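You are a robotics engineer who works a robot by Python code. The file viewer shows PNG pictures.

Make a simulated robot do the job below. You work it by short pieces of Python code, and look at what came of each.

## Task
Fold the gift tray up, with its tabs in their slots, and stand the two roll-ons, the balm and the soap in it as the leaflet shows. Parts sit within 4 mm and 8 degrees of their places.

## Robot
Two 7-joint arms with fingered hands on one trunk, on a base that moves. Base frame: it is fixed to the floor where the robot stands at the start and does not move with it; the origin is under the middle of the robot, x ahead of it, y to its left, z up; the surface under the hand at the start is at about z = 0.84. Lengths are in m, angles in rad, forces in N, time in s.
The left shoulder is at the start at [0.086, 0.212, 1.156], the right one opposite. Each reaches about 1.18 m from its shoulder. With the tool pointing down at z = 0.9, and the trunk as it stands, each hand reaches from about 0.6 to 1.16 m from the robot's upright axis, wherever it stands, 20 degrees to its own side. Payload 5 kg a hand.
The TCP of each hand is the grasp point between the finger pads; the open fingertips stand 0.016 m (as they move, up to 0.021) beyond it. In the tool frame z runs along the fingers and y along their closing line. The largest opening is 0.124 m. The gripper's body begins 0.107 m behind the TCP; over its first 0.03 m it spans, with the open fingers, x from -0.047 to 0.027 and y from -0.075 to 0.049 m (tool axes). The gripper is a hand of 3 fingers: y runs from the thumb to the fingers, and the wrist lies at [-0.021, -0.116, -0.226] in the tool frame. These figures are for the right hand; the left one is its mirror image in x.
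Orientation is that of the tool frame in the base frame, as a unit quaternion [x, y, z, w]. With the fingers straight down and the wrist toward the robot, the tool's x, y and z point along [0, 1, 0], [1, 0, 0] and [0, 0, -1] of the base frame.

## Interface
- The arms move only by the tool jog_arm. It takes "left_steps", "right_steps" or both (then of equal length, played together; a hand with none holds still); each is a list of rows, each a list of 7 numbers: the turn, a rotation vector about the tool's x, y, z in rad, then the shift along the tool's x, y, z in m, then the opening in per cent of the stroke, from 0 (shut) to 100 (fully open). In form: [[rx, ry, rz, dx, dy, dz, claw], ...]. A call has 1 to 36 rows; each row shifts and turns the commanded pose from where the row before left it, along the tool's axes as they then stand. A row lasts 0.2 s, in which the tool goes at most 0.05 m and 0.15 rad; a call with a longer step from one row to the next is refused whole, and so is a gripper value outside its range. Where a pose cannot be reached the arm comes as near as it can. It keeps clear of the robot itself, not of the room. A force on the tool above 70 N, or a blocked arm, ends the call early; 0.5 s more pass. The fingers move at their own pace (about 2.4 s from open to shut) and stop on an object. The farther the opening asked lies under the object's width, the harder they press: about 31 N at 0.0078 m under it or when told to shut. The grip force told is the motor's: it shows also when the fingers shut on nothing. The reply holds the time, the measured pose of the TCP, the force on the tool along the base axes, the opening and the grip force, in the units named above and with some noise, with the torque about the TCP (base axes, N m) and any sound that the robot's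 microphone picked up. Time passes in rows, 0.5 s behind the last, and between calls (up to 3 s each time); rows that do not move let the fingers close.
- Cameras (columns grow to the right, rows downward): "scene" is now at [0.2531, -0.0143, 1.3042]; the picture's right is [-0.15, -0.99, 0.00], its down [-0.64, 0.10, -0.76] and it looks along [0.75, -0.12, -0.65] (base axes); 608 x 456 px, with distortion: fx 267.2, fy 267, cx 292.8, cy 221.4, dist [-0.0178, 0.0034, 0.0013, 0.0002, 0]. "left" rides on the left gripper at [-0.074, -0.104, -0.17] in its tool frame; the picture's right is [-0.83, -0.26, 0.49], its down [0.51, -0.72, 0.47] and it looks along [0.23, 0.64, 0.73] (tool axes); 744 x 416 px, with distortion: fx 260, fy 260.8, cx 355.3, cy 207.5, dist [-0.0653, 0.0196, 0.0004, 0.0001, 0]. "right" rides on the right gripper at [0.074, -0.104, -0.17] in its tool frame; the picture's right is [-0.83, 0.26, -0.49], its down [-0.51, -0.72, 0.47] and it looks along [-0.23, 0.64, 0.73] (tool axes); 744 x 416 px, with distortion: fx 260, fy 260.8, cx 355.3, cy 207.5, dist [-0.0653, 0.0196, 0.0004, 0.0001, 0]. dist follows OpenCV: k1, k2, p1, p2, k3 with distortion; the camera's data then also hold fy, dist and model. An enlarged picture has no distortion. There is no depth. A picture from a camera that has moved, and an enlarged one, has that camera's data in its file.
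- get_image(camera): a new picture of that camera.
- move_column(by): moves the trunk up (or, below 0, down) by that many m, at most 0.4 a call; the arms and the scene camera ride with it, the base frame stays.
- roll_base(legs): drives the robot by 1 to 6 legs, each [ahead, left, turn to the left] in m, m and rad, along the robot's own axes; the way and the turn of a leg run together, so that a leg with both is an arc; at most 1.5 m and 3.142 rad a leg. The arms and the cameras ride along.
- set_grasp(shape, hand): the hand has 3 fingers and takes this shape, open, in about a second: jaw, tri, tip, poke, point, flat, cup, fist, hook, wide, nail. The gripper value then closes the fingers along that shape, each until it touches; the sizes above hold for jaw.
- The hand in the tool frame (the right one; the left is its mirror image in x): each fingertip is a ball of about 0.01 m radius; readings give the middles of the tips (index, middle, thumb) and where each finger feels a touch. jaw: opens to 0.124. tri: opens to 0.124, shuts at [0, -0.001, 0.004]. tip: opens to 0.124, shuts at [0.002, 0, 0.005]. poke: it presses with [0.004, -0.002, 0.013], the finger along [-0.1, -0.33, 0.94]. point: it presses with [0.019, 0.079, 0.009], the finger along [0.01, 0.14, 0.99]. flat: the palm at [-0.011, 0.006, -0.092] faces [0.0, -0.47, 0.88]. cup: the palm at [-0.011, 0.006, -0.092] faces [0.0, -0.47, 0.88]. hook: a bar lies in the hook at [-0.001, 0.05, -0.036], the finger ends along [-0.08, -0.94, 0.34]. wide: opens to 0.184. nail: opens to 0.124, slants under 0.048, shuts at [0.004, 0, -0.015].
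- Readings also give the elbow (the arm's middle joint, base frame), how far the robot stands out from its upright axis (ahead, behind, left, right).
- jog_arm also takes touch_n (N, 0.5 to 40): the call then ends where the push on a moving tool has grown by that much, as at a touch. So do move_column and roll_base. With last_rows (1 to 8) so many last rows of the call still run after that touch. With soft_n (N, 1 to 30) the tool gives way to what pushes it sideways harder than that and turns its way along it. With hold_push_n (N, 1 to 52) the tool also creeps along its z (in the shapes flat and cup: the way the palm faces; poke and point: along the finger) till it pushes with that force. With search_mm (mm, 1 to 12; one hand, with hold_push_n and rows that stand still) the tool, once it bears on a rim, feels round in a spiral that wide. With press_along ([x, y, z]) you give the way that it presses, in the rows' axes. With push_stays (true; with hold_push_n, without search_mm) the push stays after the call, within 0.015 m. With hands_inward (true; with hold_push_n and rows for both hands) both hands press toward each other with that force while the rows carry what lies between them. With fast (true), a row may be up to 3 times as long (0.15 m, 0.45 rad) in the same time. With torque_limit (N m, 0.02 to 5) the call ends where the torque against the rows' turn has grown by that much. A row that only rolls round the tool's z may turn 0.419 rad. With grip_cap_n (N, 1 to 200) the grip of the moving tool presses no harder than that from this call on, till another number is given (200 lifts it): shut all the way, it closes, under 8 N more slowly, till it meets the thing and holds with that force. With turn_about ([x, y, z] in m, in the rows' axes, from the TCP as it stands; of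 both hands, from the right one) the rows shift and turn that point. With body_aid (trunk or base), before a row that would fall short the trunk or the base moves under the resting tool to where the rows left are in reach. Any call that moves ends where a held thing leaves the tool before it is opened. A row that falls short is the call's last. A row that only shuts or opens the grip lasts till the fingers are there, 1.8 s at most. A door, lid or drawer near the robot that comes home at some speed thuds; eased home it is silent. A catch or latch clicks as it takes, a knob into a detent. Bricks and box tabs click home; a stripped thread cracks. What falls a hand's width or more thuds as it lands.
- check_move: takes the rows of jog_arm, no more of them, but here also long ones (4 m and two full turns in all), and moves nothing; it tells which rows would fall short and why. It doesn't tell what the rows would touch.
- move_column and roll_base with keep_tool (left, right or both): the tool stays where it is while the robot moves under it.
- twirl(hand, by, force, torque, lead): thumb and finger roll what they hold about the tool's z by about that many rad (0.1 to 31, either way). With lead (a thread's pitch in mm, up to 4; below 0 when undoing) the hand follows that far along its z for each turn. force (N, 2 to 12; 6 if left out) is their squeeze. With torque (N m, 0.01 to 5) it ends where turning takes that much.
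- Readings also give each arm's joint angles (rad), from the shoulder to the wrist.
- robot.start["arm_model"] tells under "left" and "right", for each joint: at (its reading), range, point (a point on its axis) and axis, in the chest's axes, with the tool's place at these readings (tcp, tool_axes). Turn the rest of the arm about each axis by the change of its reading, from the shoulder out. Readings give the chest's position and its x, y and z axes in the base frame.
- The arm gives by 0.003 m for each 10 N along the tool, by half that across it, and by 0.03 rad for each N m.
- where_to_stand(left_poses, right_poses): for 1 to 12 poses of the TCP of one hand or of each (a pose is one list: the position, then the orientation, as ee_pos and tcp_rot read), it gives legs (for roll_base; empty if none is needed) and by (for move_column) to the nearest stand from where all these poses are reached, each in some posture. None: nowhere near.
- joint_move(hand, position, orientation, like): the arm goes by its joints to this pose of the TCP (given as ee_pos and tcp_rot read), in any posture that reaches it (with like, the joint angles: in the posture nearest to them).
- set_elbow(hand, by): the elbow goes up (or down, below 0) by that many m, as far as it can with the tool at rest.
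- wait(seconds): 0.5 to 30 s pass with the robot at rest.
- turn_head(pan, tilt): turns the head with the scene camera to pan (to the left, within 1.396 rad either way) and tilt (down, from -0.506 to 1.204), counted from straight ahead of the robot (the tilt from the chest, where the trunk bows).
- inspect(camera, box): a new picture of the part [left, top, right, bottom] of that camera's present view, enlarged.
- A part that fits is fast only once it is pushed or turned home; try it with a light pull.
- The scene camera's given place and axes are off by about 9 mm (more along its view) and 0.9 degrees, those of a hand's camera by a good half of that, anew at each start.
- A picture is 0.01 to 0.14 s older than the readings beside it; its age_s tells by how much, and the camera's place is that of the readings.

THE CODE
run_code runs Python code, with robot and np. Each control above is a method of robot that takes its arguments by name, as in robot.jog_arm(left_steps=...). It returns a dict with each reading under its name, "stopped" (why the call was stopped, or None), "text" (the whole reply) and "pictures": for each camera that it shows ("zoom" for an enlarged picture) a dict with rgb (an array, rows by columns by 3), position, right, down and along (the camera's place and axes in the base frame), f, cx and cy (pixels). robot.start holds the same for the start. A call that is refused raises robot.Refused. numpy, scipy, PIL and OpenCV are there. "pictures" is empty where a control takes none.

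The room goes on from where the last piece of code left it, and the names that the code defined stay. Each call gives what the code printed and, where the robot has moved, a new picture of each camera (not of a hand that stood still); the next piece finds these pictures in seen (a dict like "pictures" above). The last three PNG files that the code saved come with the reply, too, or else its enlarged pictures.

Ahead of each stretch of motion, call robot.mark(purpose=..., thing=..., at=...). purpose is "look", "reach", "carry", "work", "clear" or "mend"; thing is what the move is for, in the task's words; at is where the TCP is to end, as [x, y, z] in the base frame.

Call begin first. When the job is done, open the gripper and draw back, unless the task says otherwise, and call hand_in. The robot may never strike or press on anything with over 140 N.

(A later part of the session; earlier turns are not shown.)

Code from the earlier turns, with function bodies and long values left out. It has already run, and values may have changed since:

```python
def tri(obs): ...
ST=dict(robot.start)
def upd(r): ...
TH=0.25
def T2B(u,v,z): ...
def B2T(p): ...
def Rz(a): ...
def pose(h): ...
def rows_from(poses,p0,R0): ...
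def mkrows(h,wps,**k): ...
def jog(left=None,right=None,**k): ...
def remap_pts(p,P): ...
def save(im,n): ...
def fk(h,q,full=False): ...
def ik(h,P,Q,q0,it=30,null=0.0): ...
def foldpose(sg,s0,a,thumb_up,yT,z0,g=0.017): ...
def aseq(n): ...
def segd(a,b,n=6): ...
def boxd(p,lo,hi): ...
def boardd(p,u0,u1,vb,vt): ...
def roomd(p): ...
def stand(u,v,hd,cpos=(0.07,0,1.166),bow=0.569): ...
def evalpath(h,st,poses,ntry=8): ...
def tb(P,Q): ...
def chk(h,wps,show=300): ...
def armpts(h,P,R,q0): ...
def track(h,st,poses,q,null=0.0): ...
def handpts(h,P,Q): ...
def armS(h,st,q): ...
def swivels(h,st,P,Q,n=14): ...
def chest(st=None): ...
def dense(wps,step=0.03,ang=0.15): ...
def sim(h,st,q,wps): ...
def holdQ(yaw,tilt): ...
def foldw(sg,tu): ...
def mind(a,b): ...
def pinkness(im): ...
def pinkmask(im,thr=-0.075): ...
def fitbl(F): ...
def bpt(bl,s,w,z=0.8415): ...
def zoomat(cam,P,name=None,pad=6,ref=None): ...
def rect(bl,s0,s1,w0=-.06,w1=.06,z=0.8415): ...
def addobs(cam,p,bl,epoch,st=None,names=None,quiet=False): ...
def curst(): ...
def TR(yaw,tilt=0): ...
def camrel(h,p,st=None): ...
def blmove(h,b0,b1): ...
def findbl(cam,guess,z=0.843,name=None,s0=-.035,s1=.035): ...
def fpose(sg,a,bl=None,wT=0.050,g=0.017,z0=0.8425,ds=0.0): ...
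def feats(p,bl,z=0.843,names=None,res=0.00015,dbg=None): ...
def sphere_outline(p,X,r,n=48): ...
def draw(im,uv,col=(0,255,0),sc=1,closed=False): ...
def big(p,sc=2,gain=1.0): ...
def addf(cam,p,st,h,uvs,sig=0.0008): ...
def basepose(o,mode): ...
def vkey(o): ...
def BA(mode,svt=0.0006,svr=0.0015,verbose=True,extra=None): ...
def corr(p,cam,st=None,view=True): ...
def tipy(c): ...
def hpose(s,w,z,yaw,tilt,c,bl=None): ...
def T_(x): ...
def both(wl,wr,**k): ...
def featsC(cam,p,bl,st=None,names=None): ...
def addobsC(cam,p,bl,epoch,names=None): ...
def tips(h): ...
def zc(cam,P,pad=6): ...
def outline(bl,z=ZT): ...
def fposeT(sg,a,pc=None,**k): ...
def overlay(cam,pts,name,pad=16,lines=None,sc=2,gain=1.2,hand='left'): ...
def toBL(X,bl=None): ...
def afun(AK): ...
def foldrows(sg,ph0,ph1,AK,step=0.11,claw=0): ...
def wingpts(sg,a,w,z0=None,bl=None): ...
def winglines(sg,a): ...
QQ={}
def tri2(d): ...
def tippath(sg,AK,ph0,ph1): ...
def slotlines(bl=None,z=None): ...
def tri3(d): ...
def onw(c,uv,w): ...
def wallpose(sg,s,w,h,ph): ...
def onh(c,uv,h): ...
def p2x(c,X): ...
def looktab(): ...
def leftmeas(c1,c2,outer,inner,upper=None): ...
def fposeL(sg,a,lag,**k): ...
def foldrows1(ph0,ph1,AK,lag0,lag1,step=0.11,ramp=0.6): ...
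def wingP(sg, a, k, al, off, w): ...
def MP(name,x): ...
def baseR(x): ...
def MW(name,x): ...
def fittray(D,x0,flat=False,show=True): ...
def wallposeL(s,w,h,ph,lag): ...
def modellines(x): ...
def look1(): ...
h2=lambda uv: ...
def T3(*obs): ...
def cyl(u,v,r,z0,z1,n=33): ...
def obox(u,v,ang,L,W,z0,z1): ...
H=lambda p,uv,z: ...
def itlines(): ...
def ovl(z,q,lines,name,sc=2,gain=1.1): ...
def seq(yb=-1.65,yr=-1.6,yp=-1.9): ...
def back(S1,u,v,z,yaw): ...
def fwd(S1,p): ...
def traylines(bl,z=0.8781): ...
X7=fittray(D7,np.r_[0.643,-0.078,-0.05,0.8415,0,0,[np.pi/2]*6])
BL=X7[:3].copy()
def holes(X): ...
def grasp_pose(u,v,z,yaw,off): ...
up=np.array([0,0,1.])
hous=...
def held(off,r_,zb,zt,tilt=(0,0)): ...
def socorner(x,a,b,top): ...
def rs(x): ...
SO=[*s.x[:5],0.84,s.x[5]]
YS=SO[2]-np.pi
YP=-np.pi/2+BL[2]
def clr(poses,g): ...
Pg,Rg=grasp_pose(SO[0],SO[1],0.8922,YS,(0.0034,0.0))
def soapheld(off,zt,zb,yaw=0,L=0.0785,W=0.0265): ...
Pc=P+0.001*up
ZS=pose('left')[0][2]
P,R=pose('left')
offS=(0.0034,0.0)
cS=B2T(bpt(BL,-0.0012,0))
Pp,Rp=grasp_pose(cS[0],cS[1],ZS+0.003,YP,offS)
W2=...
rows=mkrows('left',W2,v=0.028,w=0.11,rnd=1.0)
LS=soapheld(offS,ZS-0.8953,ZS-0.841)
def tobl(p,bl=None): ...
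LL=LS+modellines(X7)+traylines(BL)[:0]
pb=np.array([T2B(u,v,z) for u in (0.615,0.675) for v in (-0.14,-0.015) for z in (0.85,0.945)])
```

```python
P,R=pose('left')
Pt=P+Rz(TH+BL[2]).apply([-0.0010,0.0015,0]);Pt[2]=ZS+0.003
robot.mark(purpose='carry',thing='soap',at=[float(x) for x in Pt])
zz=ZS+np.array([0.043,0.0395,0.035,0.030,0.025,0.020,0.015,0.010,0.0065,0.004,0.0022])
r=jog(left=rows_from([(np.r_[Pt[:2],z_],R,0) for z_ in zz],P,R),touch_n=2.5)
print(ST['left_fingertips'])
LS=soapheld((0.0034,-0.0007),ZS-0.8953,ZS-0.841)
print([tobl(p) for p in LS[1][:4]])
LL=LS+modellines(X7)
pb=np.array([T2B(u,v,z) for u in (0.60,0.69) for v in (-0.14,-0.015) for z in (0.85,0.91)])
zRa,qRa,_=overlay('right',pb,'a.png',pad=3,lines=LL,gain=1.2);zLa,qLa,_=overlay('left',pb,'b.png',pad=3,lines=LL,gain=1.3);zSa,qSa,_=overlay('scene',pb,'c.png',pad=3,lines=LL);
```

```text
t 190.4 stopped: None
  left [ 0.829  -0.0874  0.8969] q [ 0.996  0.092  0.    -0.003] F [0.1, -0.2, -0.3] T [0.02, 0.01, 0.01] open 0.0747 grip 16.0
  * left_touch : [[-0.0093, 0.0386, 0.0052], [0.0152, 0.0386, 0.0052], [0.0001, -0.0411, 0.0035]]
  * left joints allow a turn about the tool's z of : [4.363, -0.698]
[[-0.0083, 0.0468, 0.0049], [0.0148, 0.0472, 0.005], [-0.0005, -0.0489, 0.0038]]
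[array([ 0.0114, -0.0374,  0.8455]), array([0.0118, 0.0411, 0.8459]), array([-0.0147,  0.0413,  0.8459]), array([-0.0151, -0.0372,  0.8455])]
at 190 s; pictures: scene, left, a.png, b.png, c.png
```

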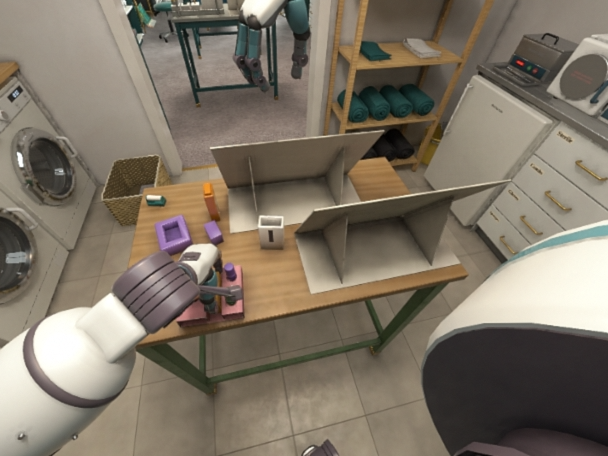

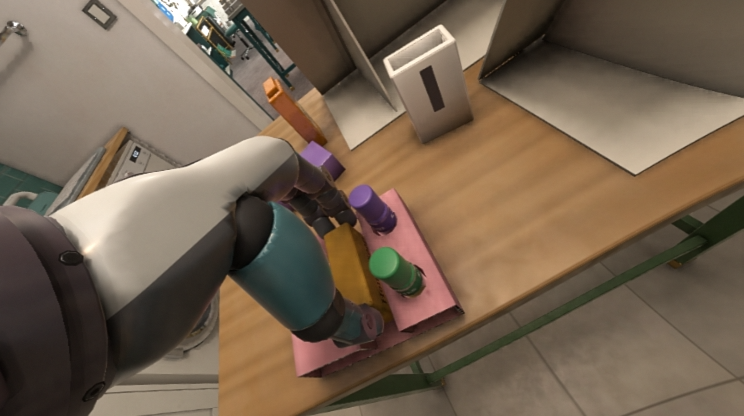

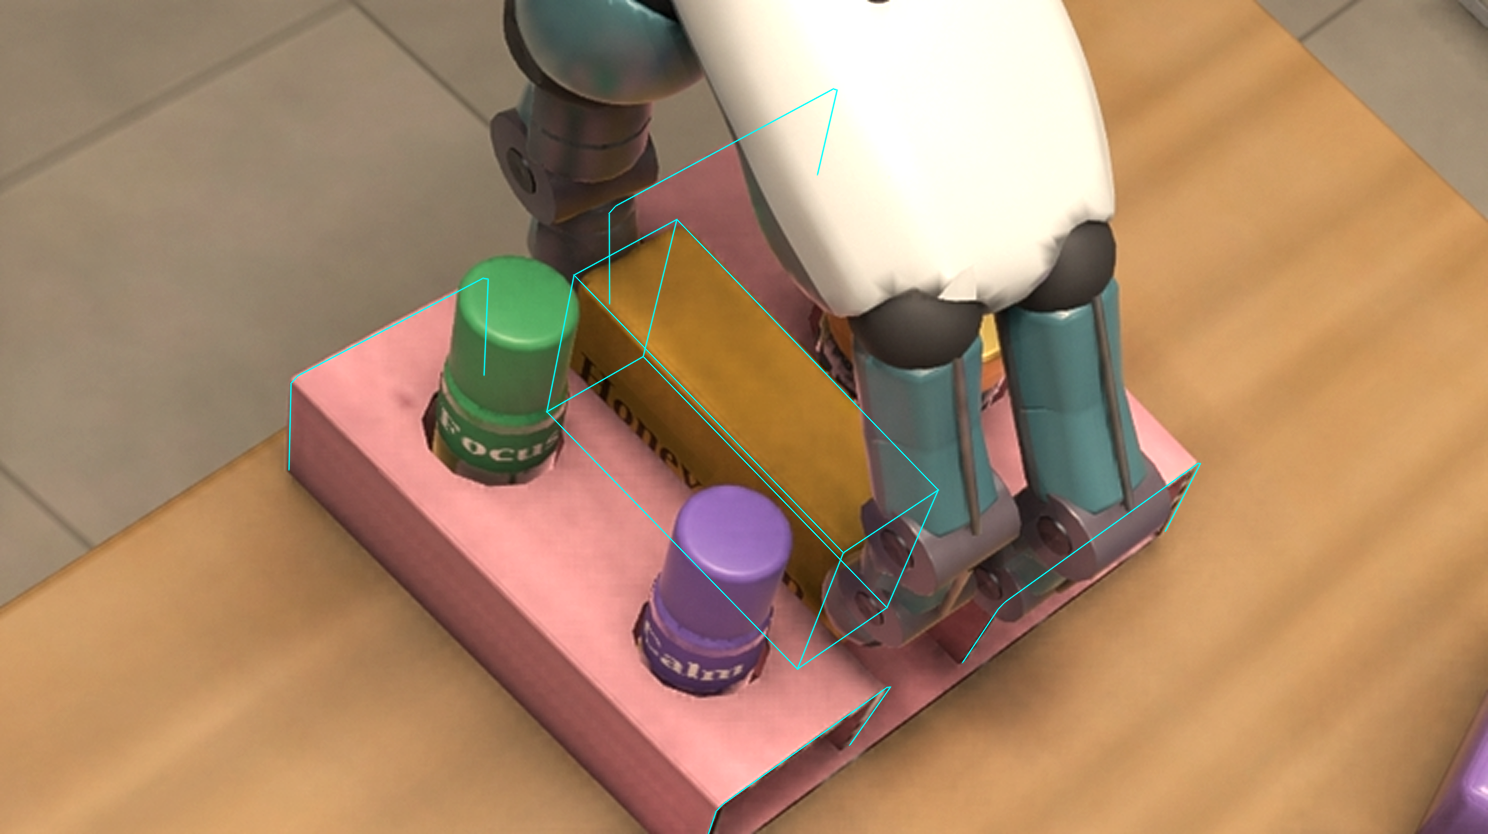

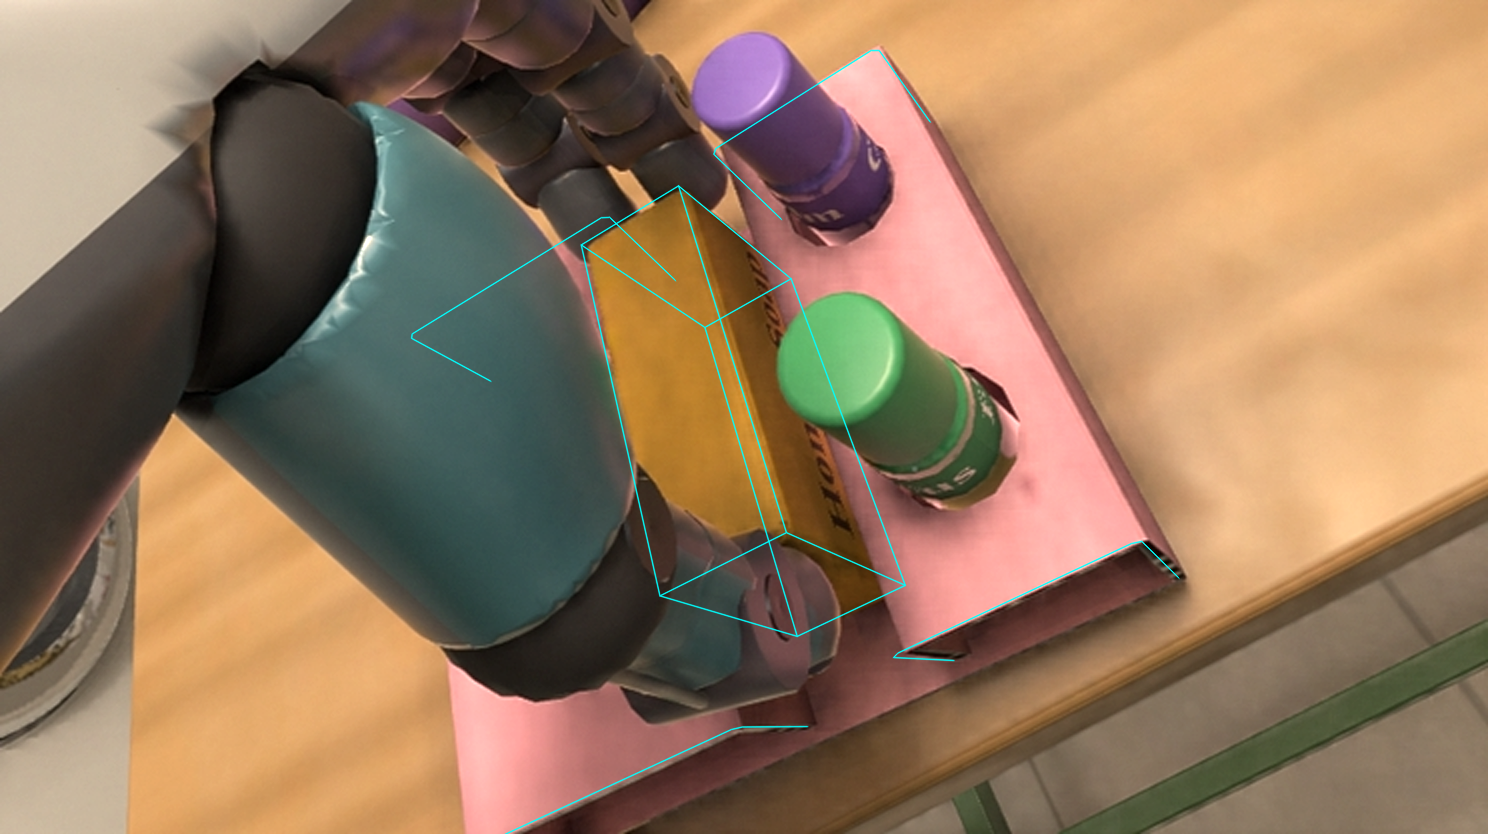

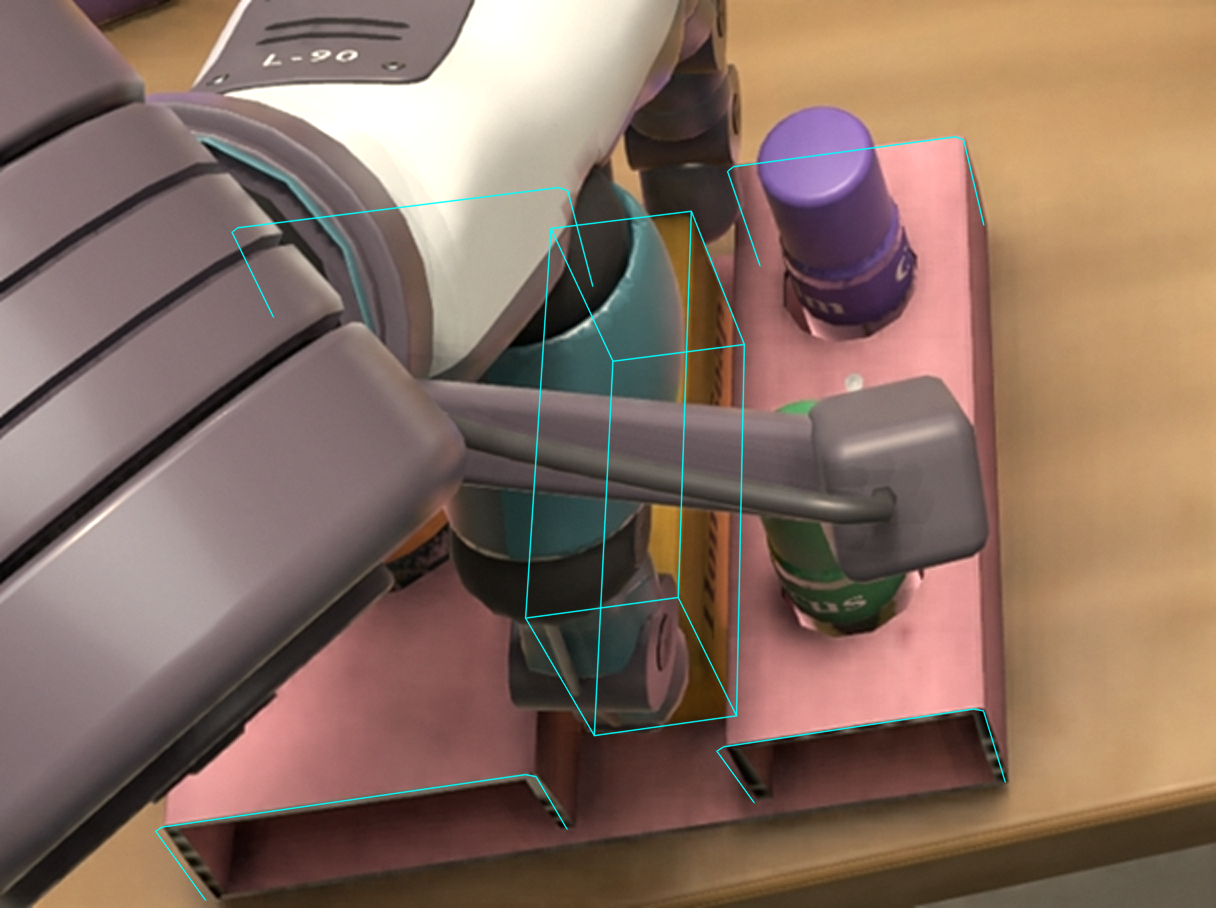

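```python
P,R=pose('left')
Pt=P+Rz(TH+BL[2]).apply([0.0006,-0.0012,0])
r=jog(left=rows_from([(Pt,R,0),(Pt-0.001*up,R,0),(Pt-0.002*up,R,0),(Pt-0.003*up,R,0)],P,R),touch_n=2.0)
LS=soapheld((0.0034,-0.0007),ZS-0.8953,ZS-0.841)
print([tobl(p) for p in LS[1][:4]])
LL=LS+modellines(X7)
zRa,qRa,_=overlay('right',pb,'a.png',pad=3,lines=LL,gain=1.2);zLa,qLa,_=overlay('left',pb,'b.png',pad=3,lines=LL,gain=1.3)
```

```text
t 191.7 stopped: stopped in row 4 (left hand): the force on the tool changed by as much as was asked; the commanded pose now lies on the row's line, as far along as the tool got
  left [ 0.8303 -0.0893  0.8949] q [ 0.996  0.092  0.    -0.002] F [0.0, -0.2, 0.4] T [-0.1, -0.03, -0.02] open 0.0729 grip 15.7
  * left_touch : [[-0.0077, 0.0401, 0.0043], [0.015, 0.0384, 0.0046], [-0.0004, -0.041, 0.0047]]
  * left joints allow a turn about the tool's z of : [4.363, -0.698]
  * stopped in row 4 (left hand) : the force on the tool changed by as much as was asked; the commanded pose now lies on the row's line, as far along as the tool got
[array([ 0.0123, -0.0396,  0.8436]), array([0.0127, 0.0389, 0.8439]), array([-0.0138,  0.0391,  0.8439]), array([-0.0142, -0.0394,  0.8435])]
at 192 s; pictures: scene, a.png, b.png
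```

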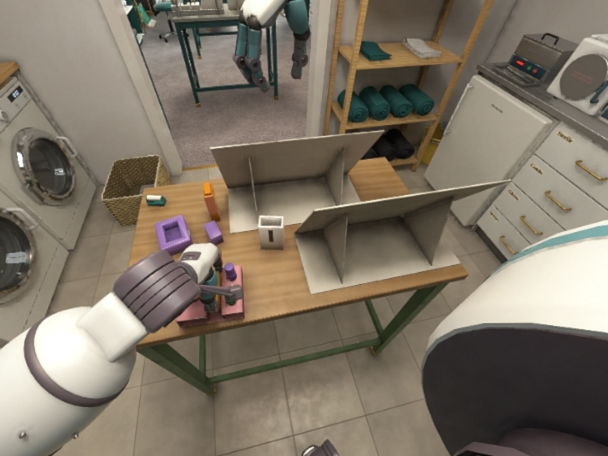

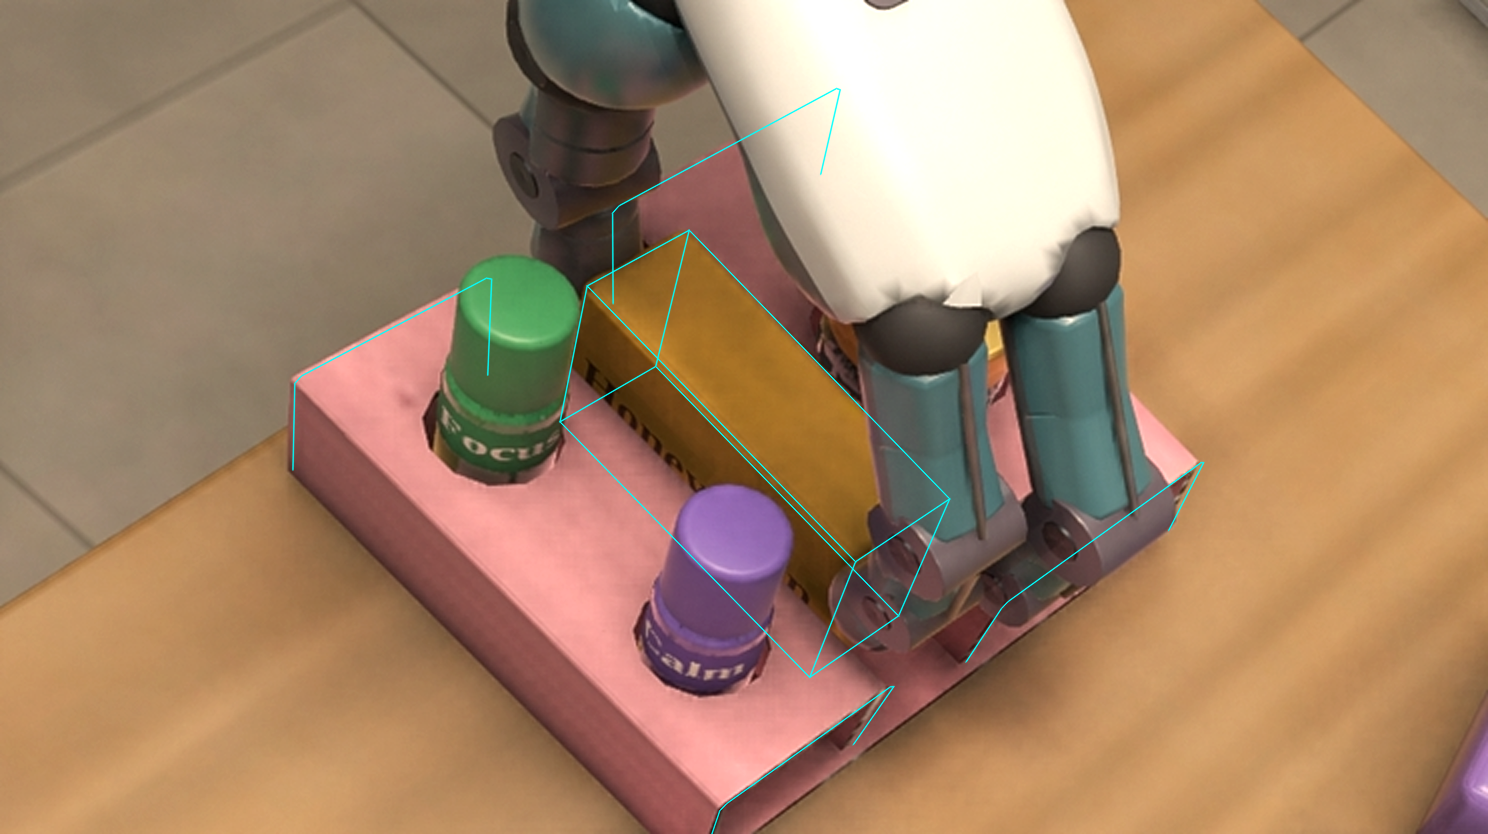

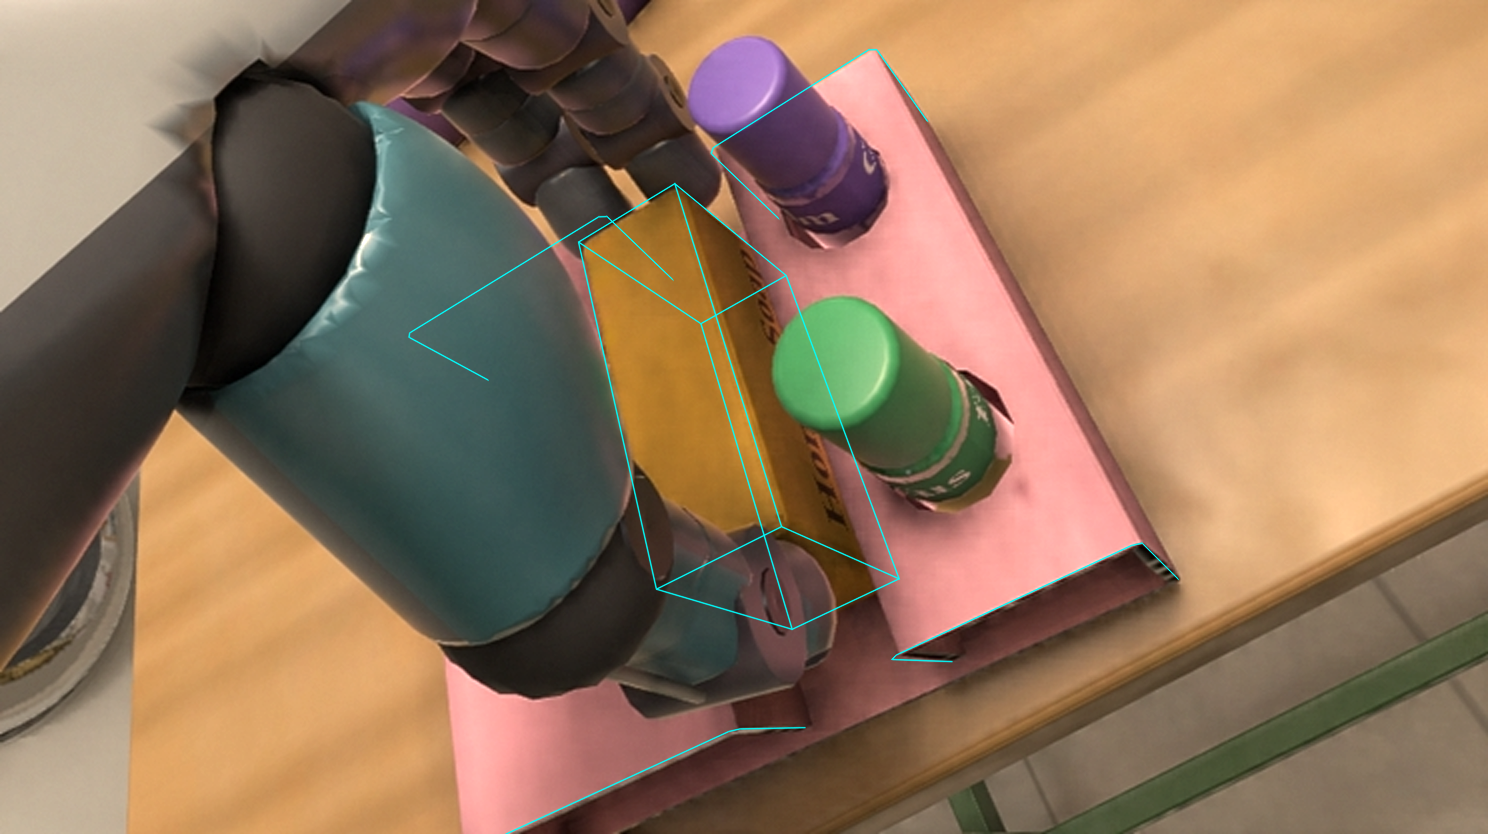

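```python
P,R=pose('left')
Pe=T2B(0.78,-0.085,1.03)
W=[(P+0.085*up,R,78),(Pe,TR(YP),90)]
print(chk('left',[(a,b) for a,b,c in W])['text'][:60])
robot.mark(purpose='clear',thing='soap',at=[float(x) for x in Pe])
r=jog(left=rows_from([(P,R,76)],P,R))
if ST['left_opening']>0.085:
    r=jog(left=mkrows('left',W,v=0.028,rnd=0.8))
pb=np.array([T2B(u,v,z) for u in (0.575,0.73) for v in (-0.145,-0.01) for z in (0.84,0.92)])
STF=dict(ST)
zRf,qRf,_=overlay('right',pb,'a.png',pad=1,gain=1.1);zLf,qLf,_=overlay('left',pb,'b.png',pad=1,gain=1.15);zSf,qSf,_=overlay('scene',pb,'c.png',pad=1,gain=1.1);
```

```text
every row is in reach
left fingertips at the last pose, as n
t 193.1 stopped: None
  left [ 0.8304 -0.0892  0.8948] q [ 0.996  0.092  0.    -0.003] F [-0.6, 0.5, -0.2] T [0.0, 0.0, 0.02] open 0.0935 grip 0.0
  * left_mean force : [0.04, -0.19, -0.13]
  * right_mean force : [-0.02, -0.11, 0.04]
  * left joints allow a turn about the tool's z of : [4.363, -0.698]
t 195.6 stopped: None
  left [ 0.9666 -0.0585  1.0314] q [ 0.996  0.095 -0.001  0.004] F [-0.2, 0.9, 0.7] T [-0.02, 0.04, 0.03] open 0.1107 grip 0.0
  * left joints allow a turn about the tool's z of : [4.014, -1.745]
at 196 s; pictures: scene, left, a.png, b.png, c.png
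```

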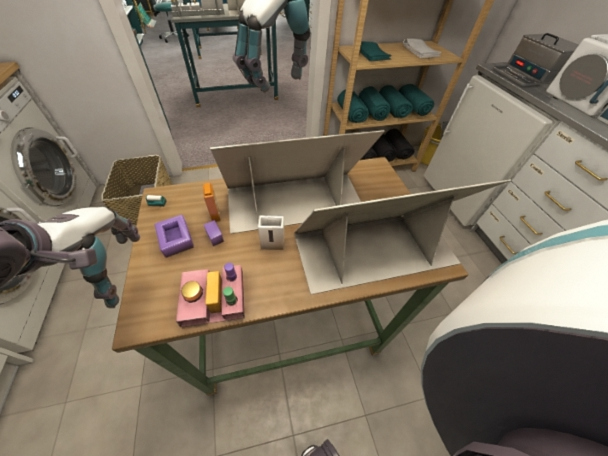

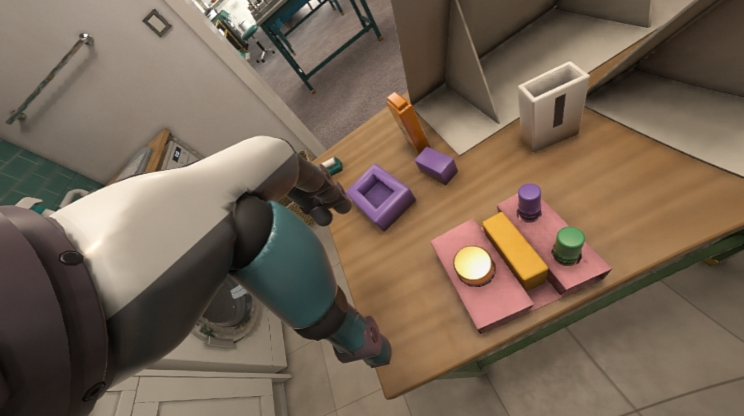

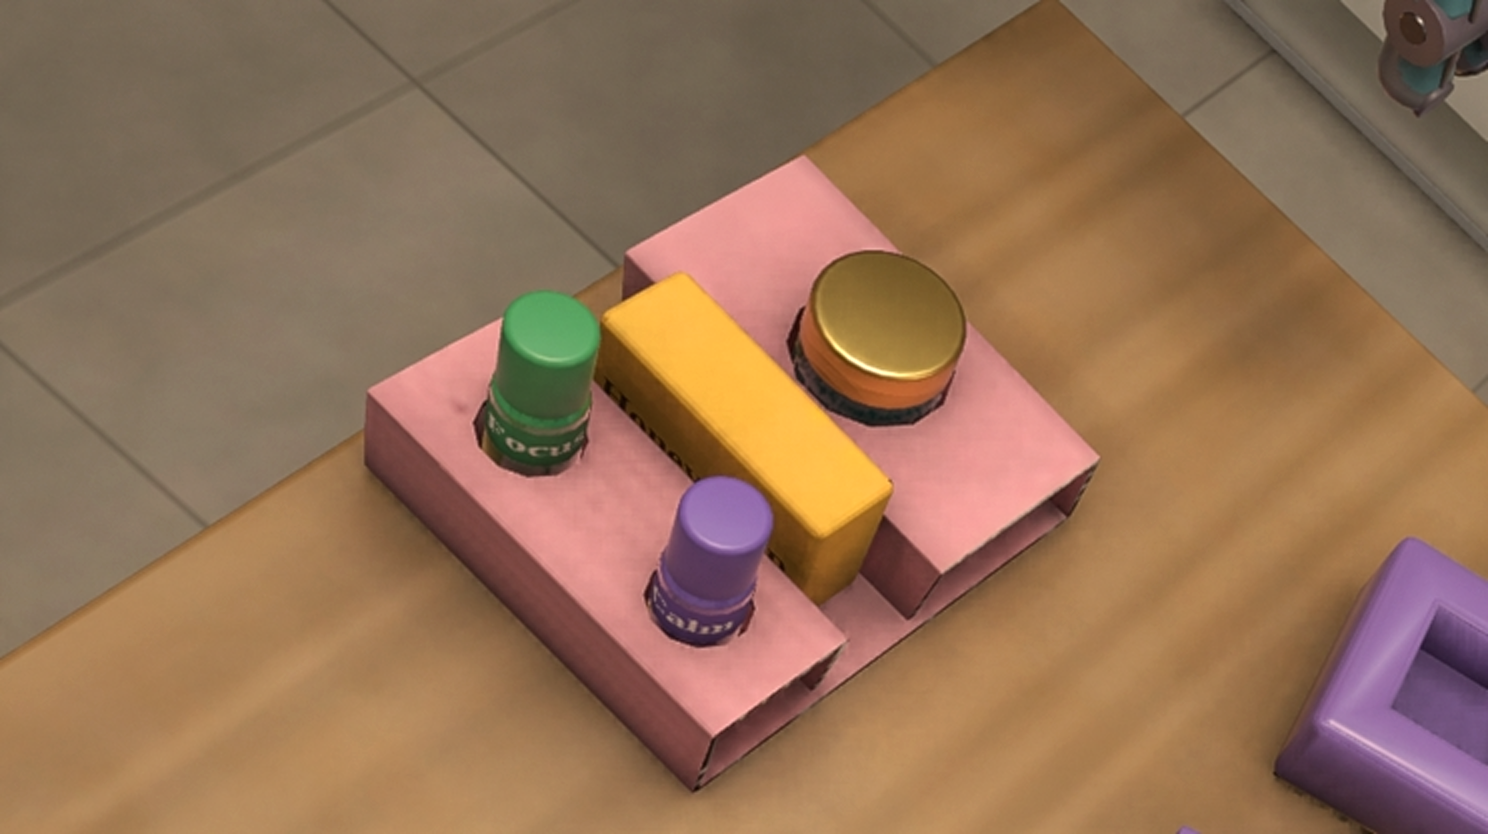

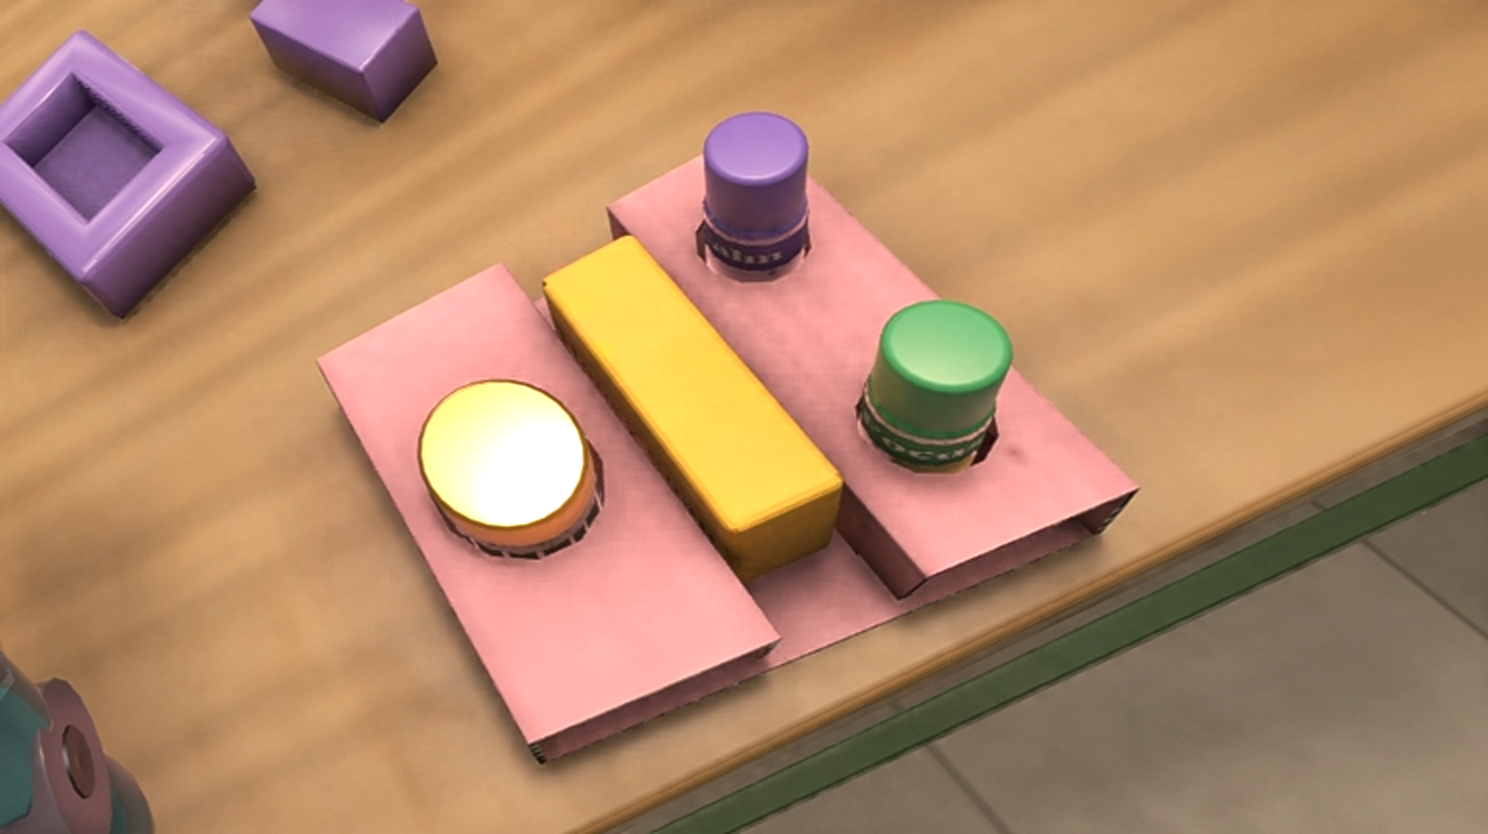

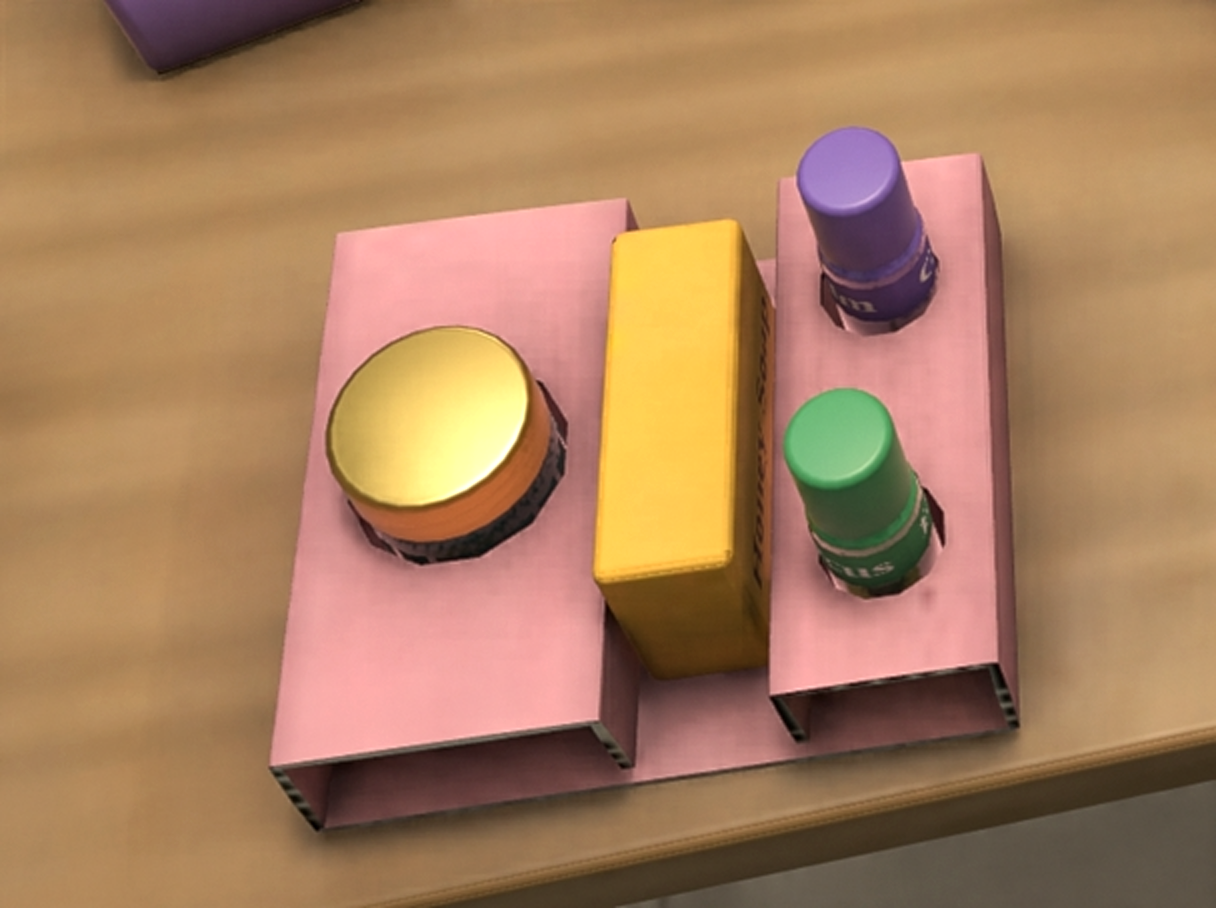

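```python
QQ.update(right=qRf,scene=qSf,left=qLf)
DF=dict(right=dict(Bp=(369,391),Bm=(713,738),Am=(848,642),Fp=(625,252),Ep=(804,155),Fm=(941,573),Em=(1101,457),Cp=(364,465),Cm=(695,791),Dm=(1068,519)),
 scene=dict(Bp=(998,663),Ap=(769,697),Bm=(980,153),Am=(779,180),Fp=(598,722),Ep=(270,768),Fm=(627,198),Em=(337,233),Cp=(1019,727),Dp=(318,829),I2p=(634,766),I1p=(795,742)),
 left=dict(Bp=(1140,489),Ap=(925,577),Am=(607,208),Fp=(781,639),Ep=(527,745),Fm=(501,263),Em=(317,361),Cp=(1103,534),Dp=(543,764),I1p=(899,599)))
XF=fittray(DF,X7);BF=XF[:3]
for n in('I1p','I2p','Ap','Bp','Fp','Ep'):print(n,np.round(MP(n,XF),4))
def TB(*obs):
    X,e=tri([(p,h2(uv)) for p,uv in obs]);return tobl(X,BF),np.round(e,4)
print('green',TB((qRf,(551,328)),(qLf,(946,346)),(qSf,(839,438))))
print('purple',TB((qRf,(726,513)),(qLf,(756,148)),(qSf,(849,170))))
print('balm',TB((qRf,(888,316)),(qLf,(504,453)),(qSf,(431,417))))
sc_=[TB((qRf,a),(qLf,b),(qSf,c)) for a,b,c in[((602,315),(842,480),(730,561)),((683,271),(732,533),(594,577)),((893,484),(543,282),(612,235)),((822,538),(630,235),(736,219))]]
for x in sc_:print('soap',x)
print('soap centre',np.mean([x[0] for x in sc_],0))
overlay('left',np.array([bpt(BF,s,w,z) for s in(-0.025,-0.005) for w in(0.03,0.065) for z in(0.84,0.86)]),'a.png',pad=3,gain=1.5)
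overlay('scene',np.array([bpt(BF,s,w,z) for s in(-0.03,0.03) for w in(0.035,0.065) for z in(0.84,0.87)]),'b.png',pad=3,gain=1.5)
overlay('right',np.array([bpt(BF,s,w,z) for s in(-0.03,0.03) for w in(-0.035,-0.065) for z in(0.84,0.87)]),'c.png',pad=3,gain=1.6);
```

```text
cost 21.3 pose [ 0.6428 -0.0777 -0.0605  0.8415 -0.0005  0.0014] angles [89.2 91.9 88.9 93.  87.1 93.1] phi1 269.9 cam [-0.5 -0.2 -0.3  0.1  0.7  0.1  0.4 -0.5  0.3]
I1p [-0.0171  0.057   0.0003]
I2p [0.0167 0.057  0.0009]
Ap [-0.0179  0.06    0.0358]
Bp [-0.0639  0.06    0.0366]
Fp [0.0157 0.06   0.0365]
Ep [0.0796 0.06   0.0366]
green (array([-0.04  ,  0.0303,  0.9264]), array([0.0006, 0.0006, 0.0005]))
purple (array([-0.042 , -0.0299,  0.9268]), array([0.0008, 0.0007, 0.0006]))
balm (array([0.0471, 0.0003, 0.9006]), array([0.0008, 0.0011, 0.0004]))
soap (array([-0.0134,  0.0394,  0.8984]), array([0.0006, 0.0003, 0.0007]))
soap (array([0.0129, 0.0394, 0.8985]), array([0.0005, 0.001 , 0.0007]))
soap (array([ 0.0128, -0.0382,  0.8988]), array([0.0005, 0.0009, 0.0005]))
soap (array([-0.0131, -0.0391,  0.8977]), array([0.0008, 0.0009, 0.0004]))
soap centre [-0.0002  0.0004  0.8983]
at 196 s; pictures: a.png, b.png, c.png
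```

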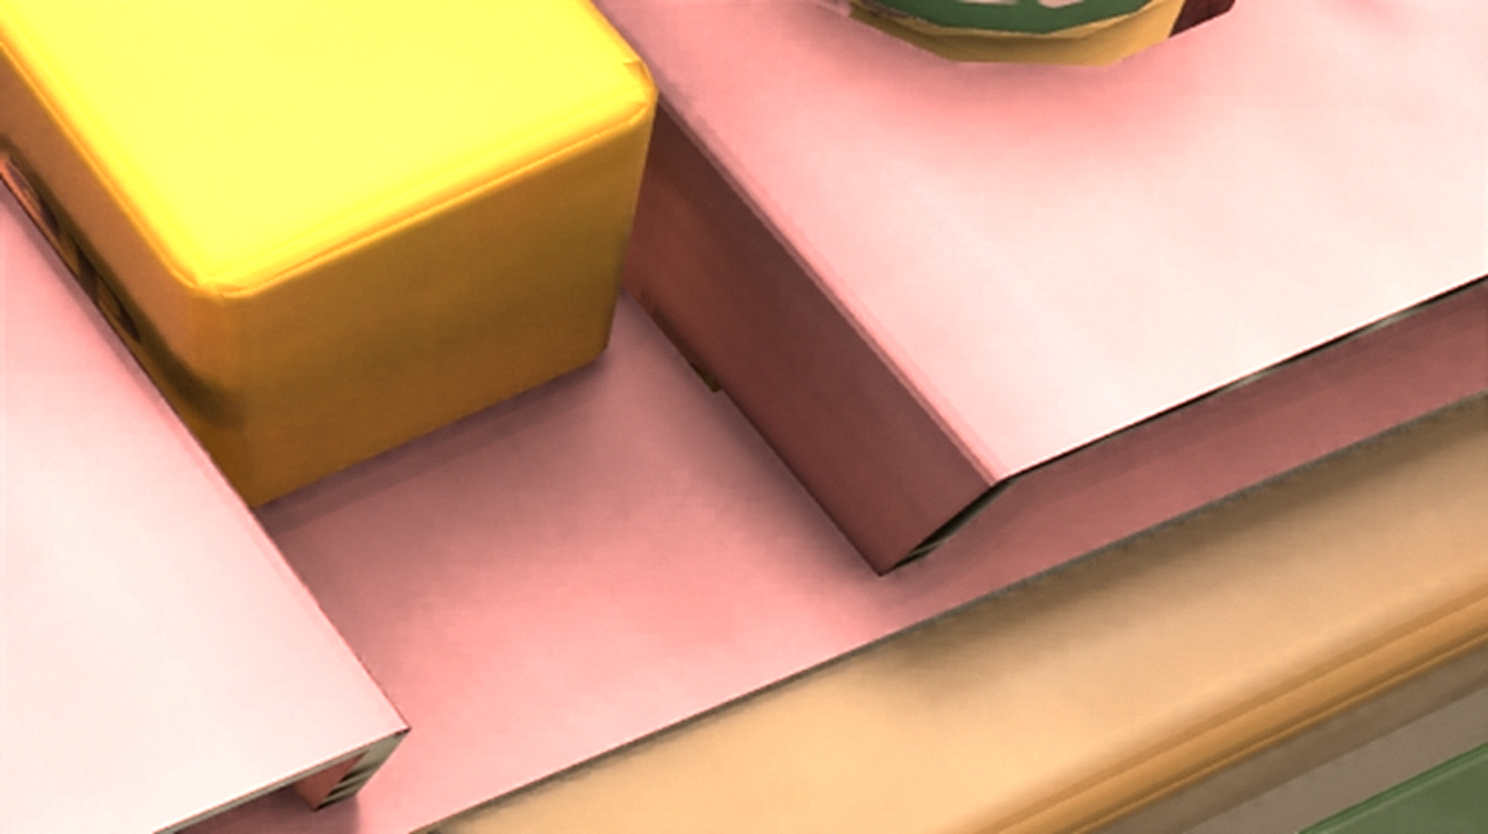

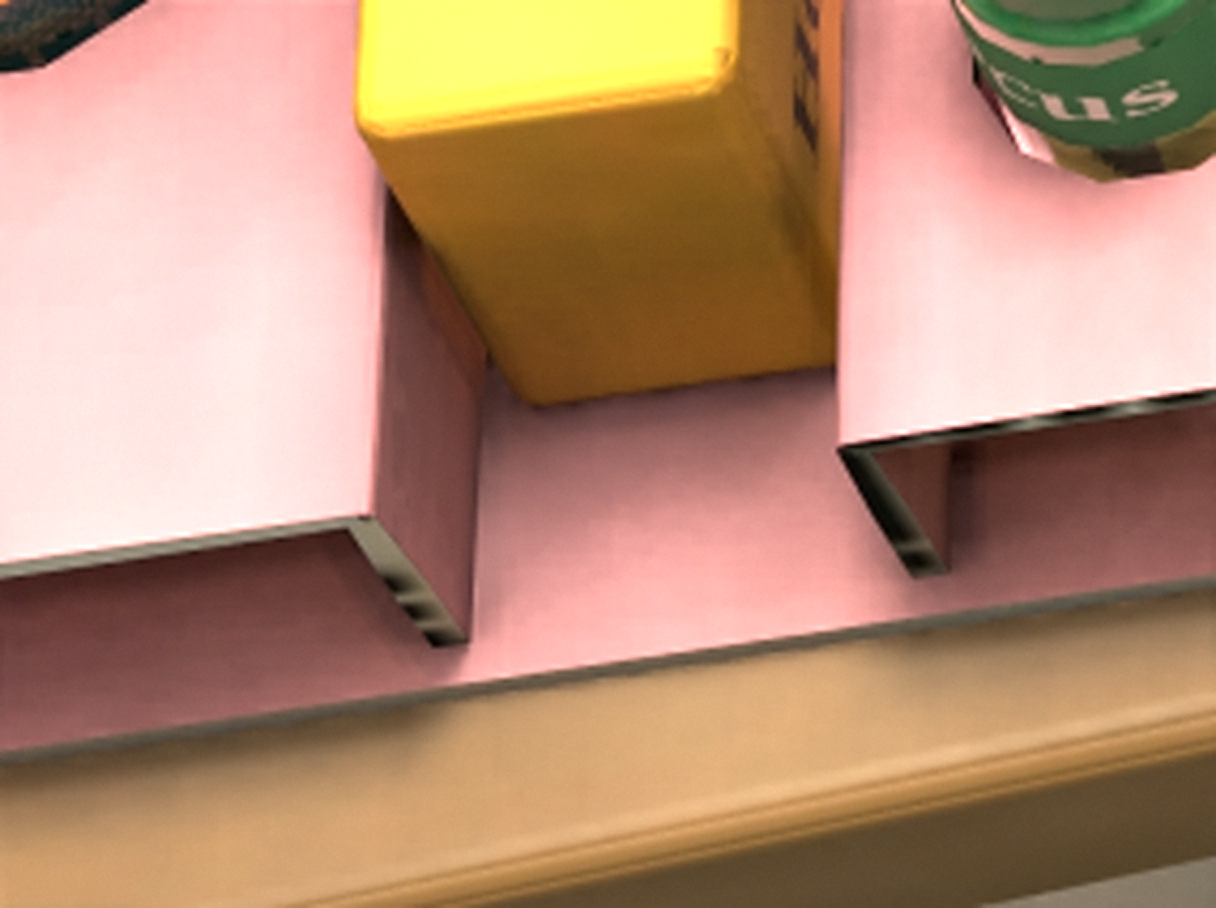

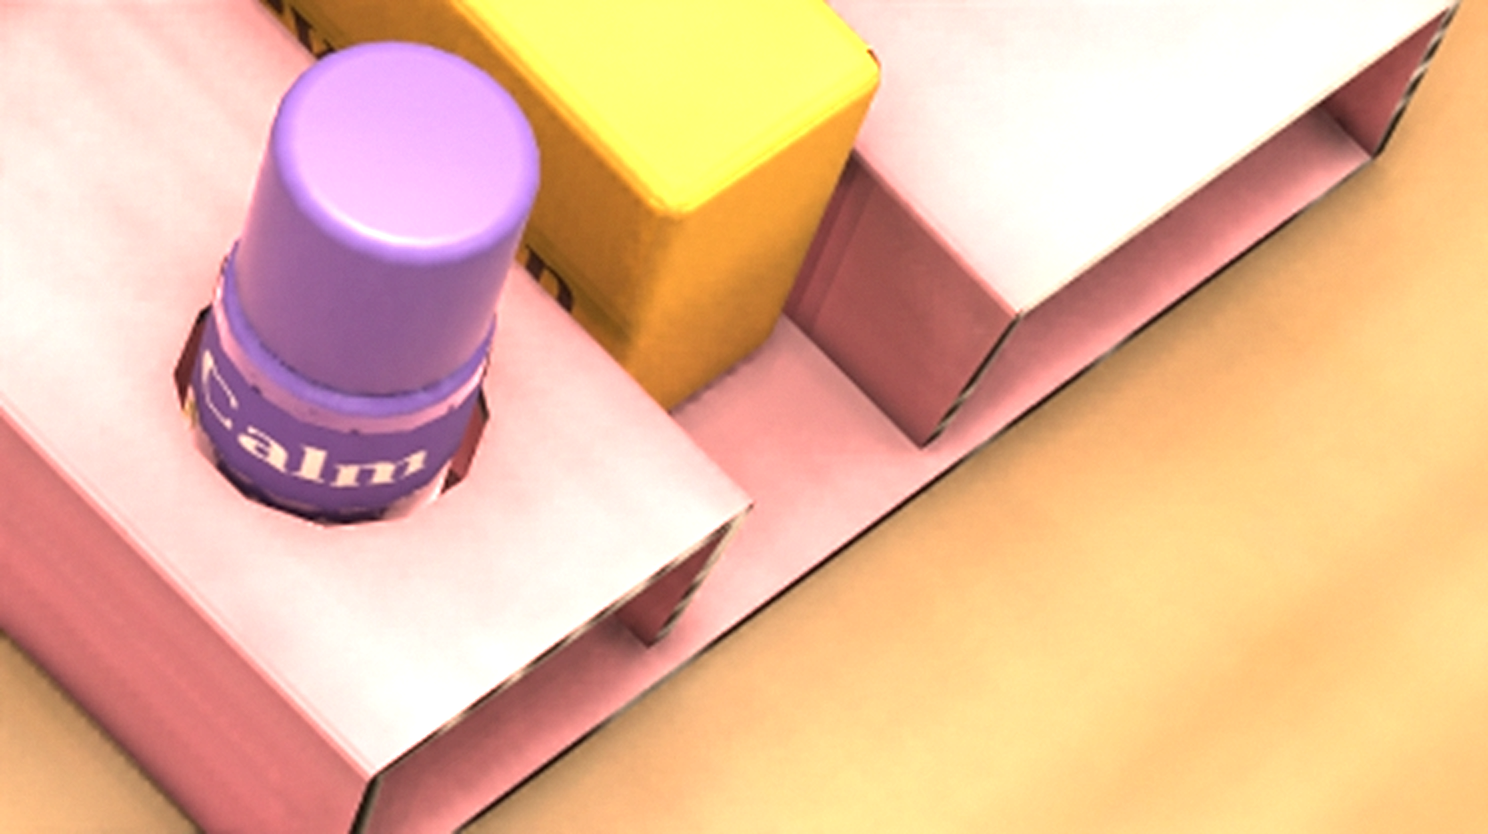

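```python
f=lambda L,z=0.84:np.array([T2B(u,v,z) for u,v in L])
LL=hous+[f([(0.6485,-0.3229),(0.6268,-0.3255),(0.6272,-0.3731)]),f([(0.7764,-0.2215),(0.704,-0.2403),(0.7266,-0.3378)]),f([(0.799,-0.4215),(0.7924,-0.4449)])]
overlay('scene',np.array([T2B(u,v,z) for u in(0.44,0.87) for v in(-0.47,-0.01) for z in(0.84,0.94)]),'a.png',pad=2,lines=LL,gain=1.1);
```

```text
at 196 s; pictures: a.png
```

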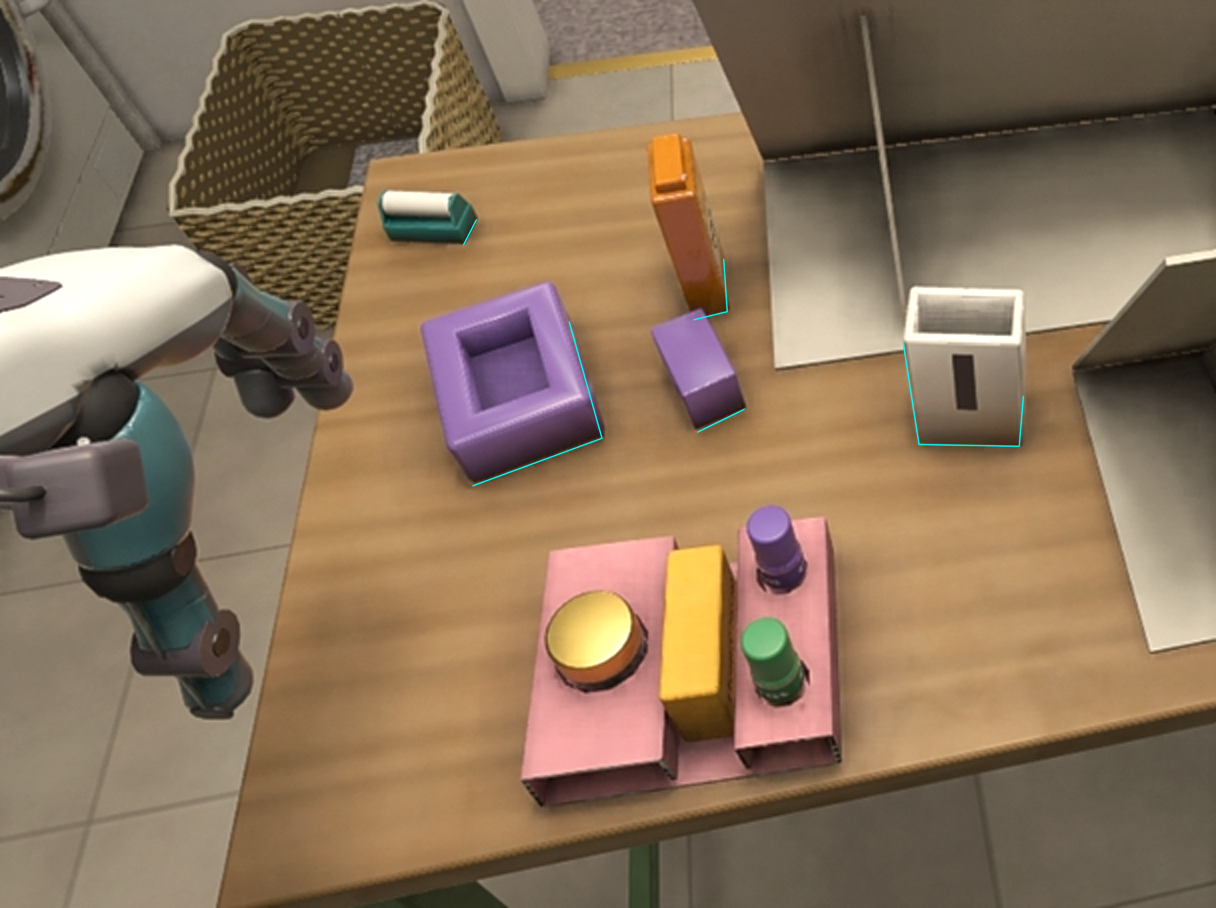

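Request:
hand_in()

```text
Handed in.
```

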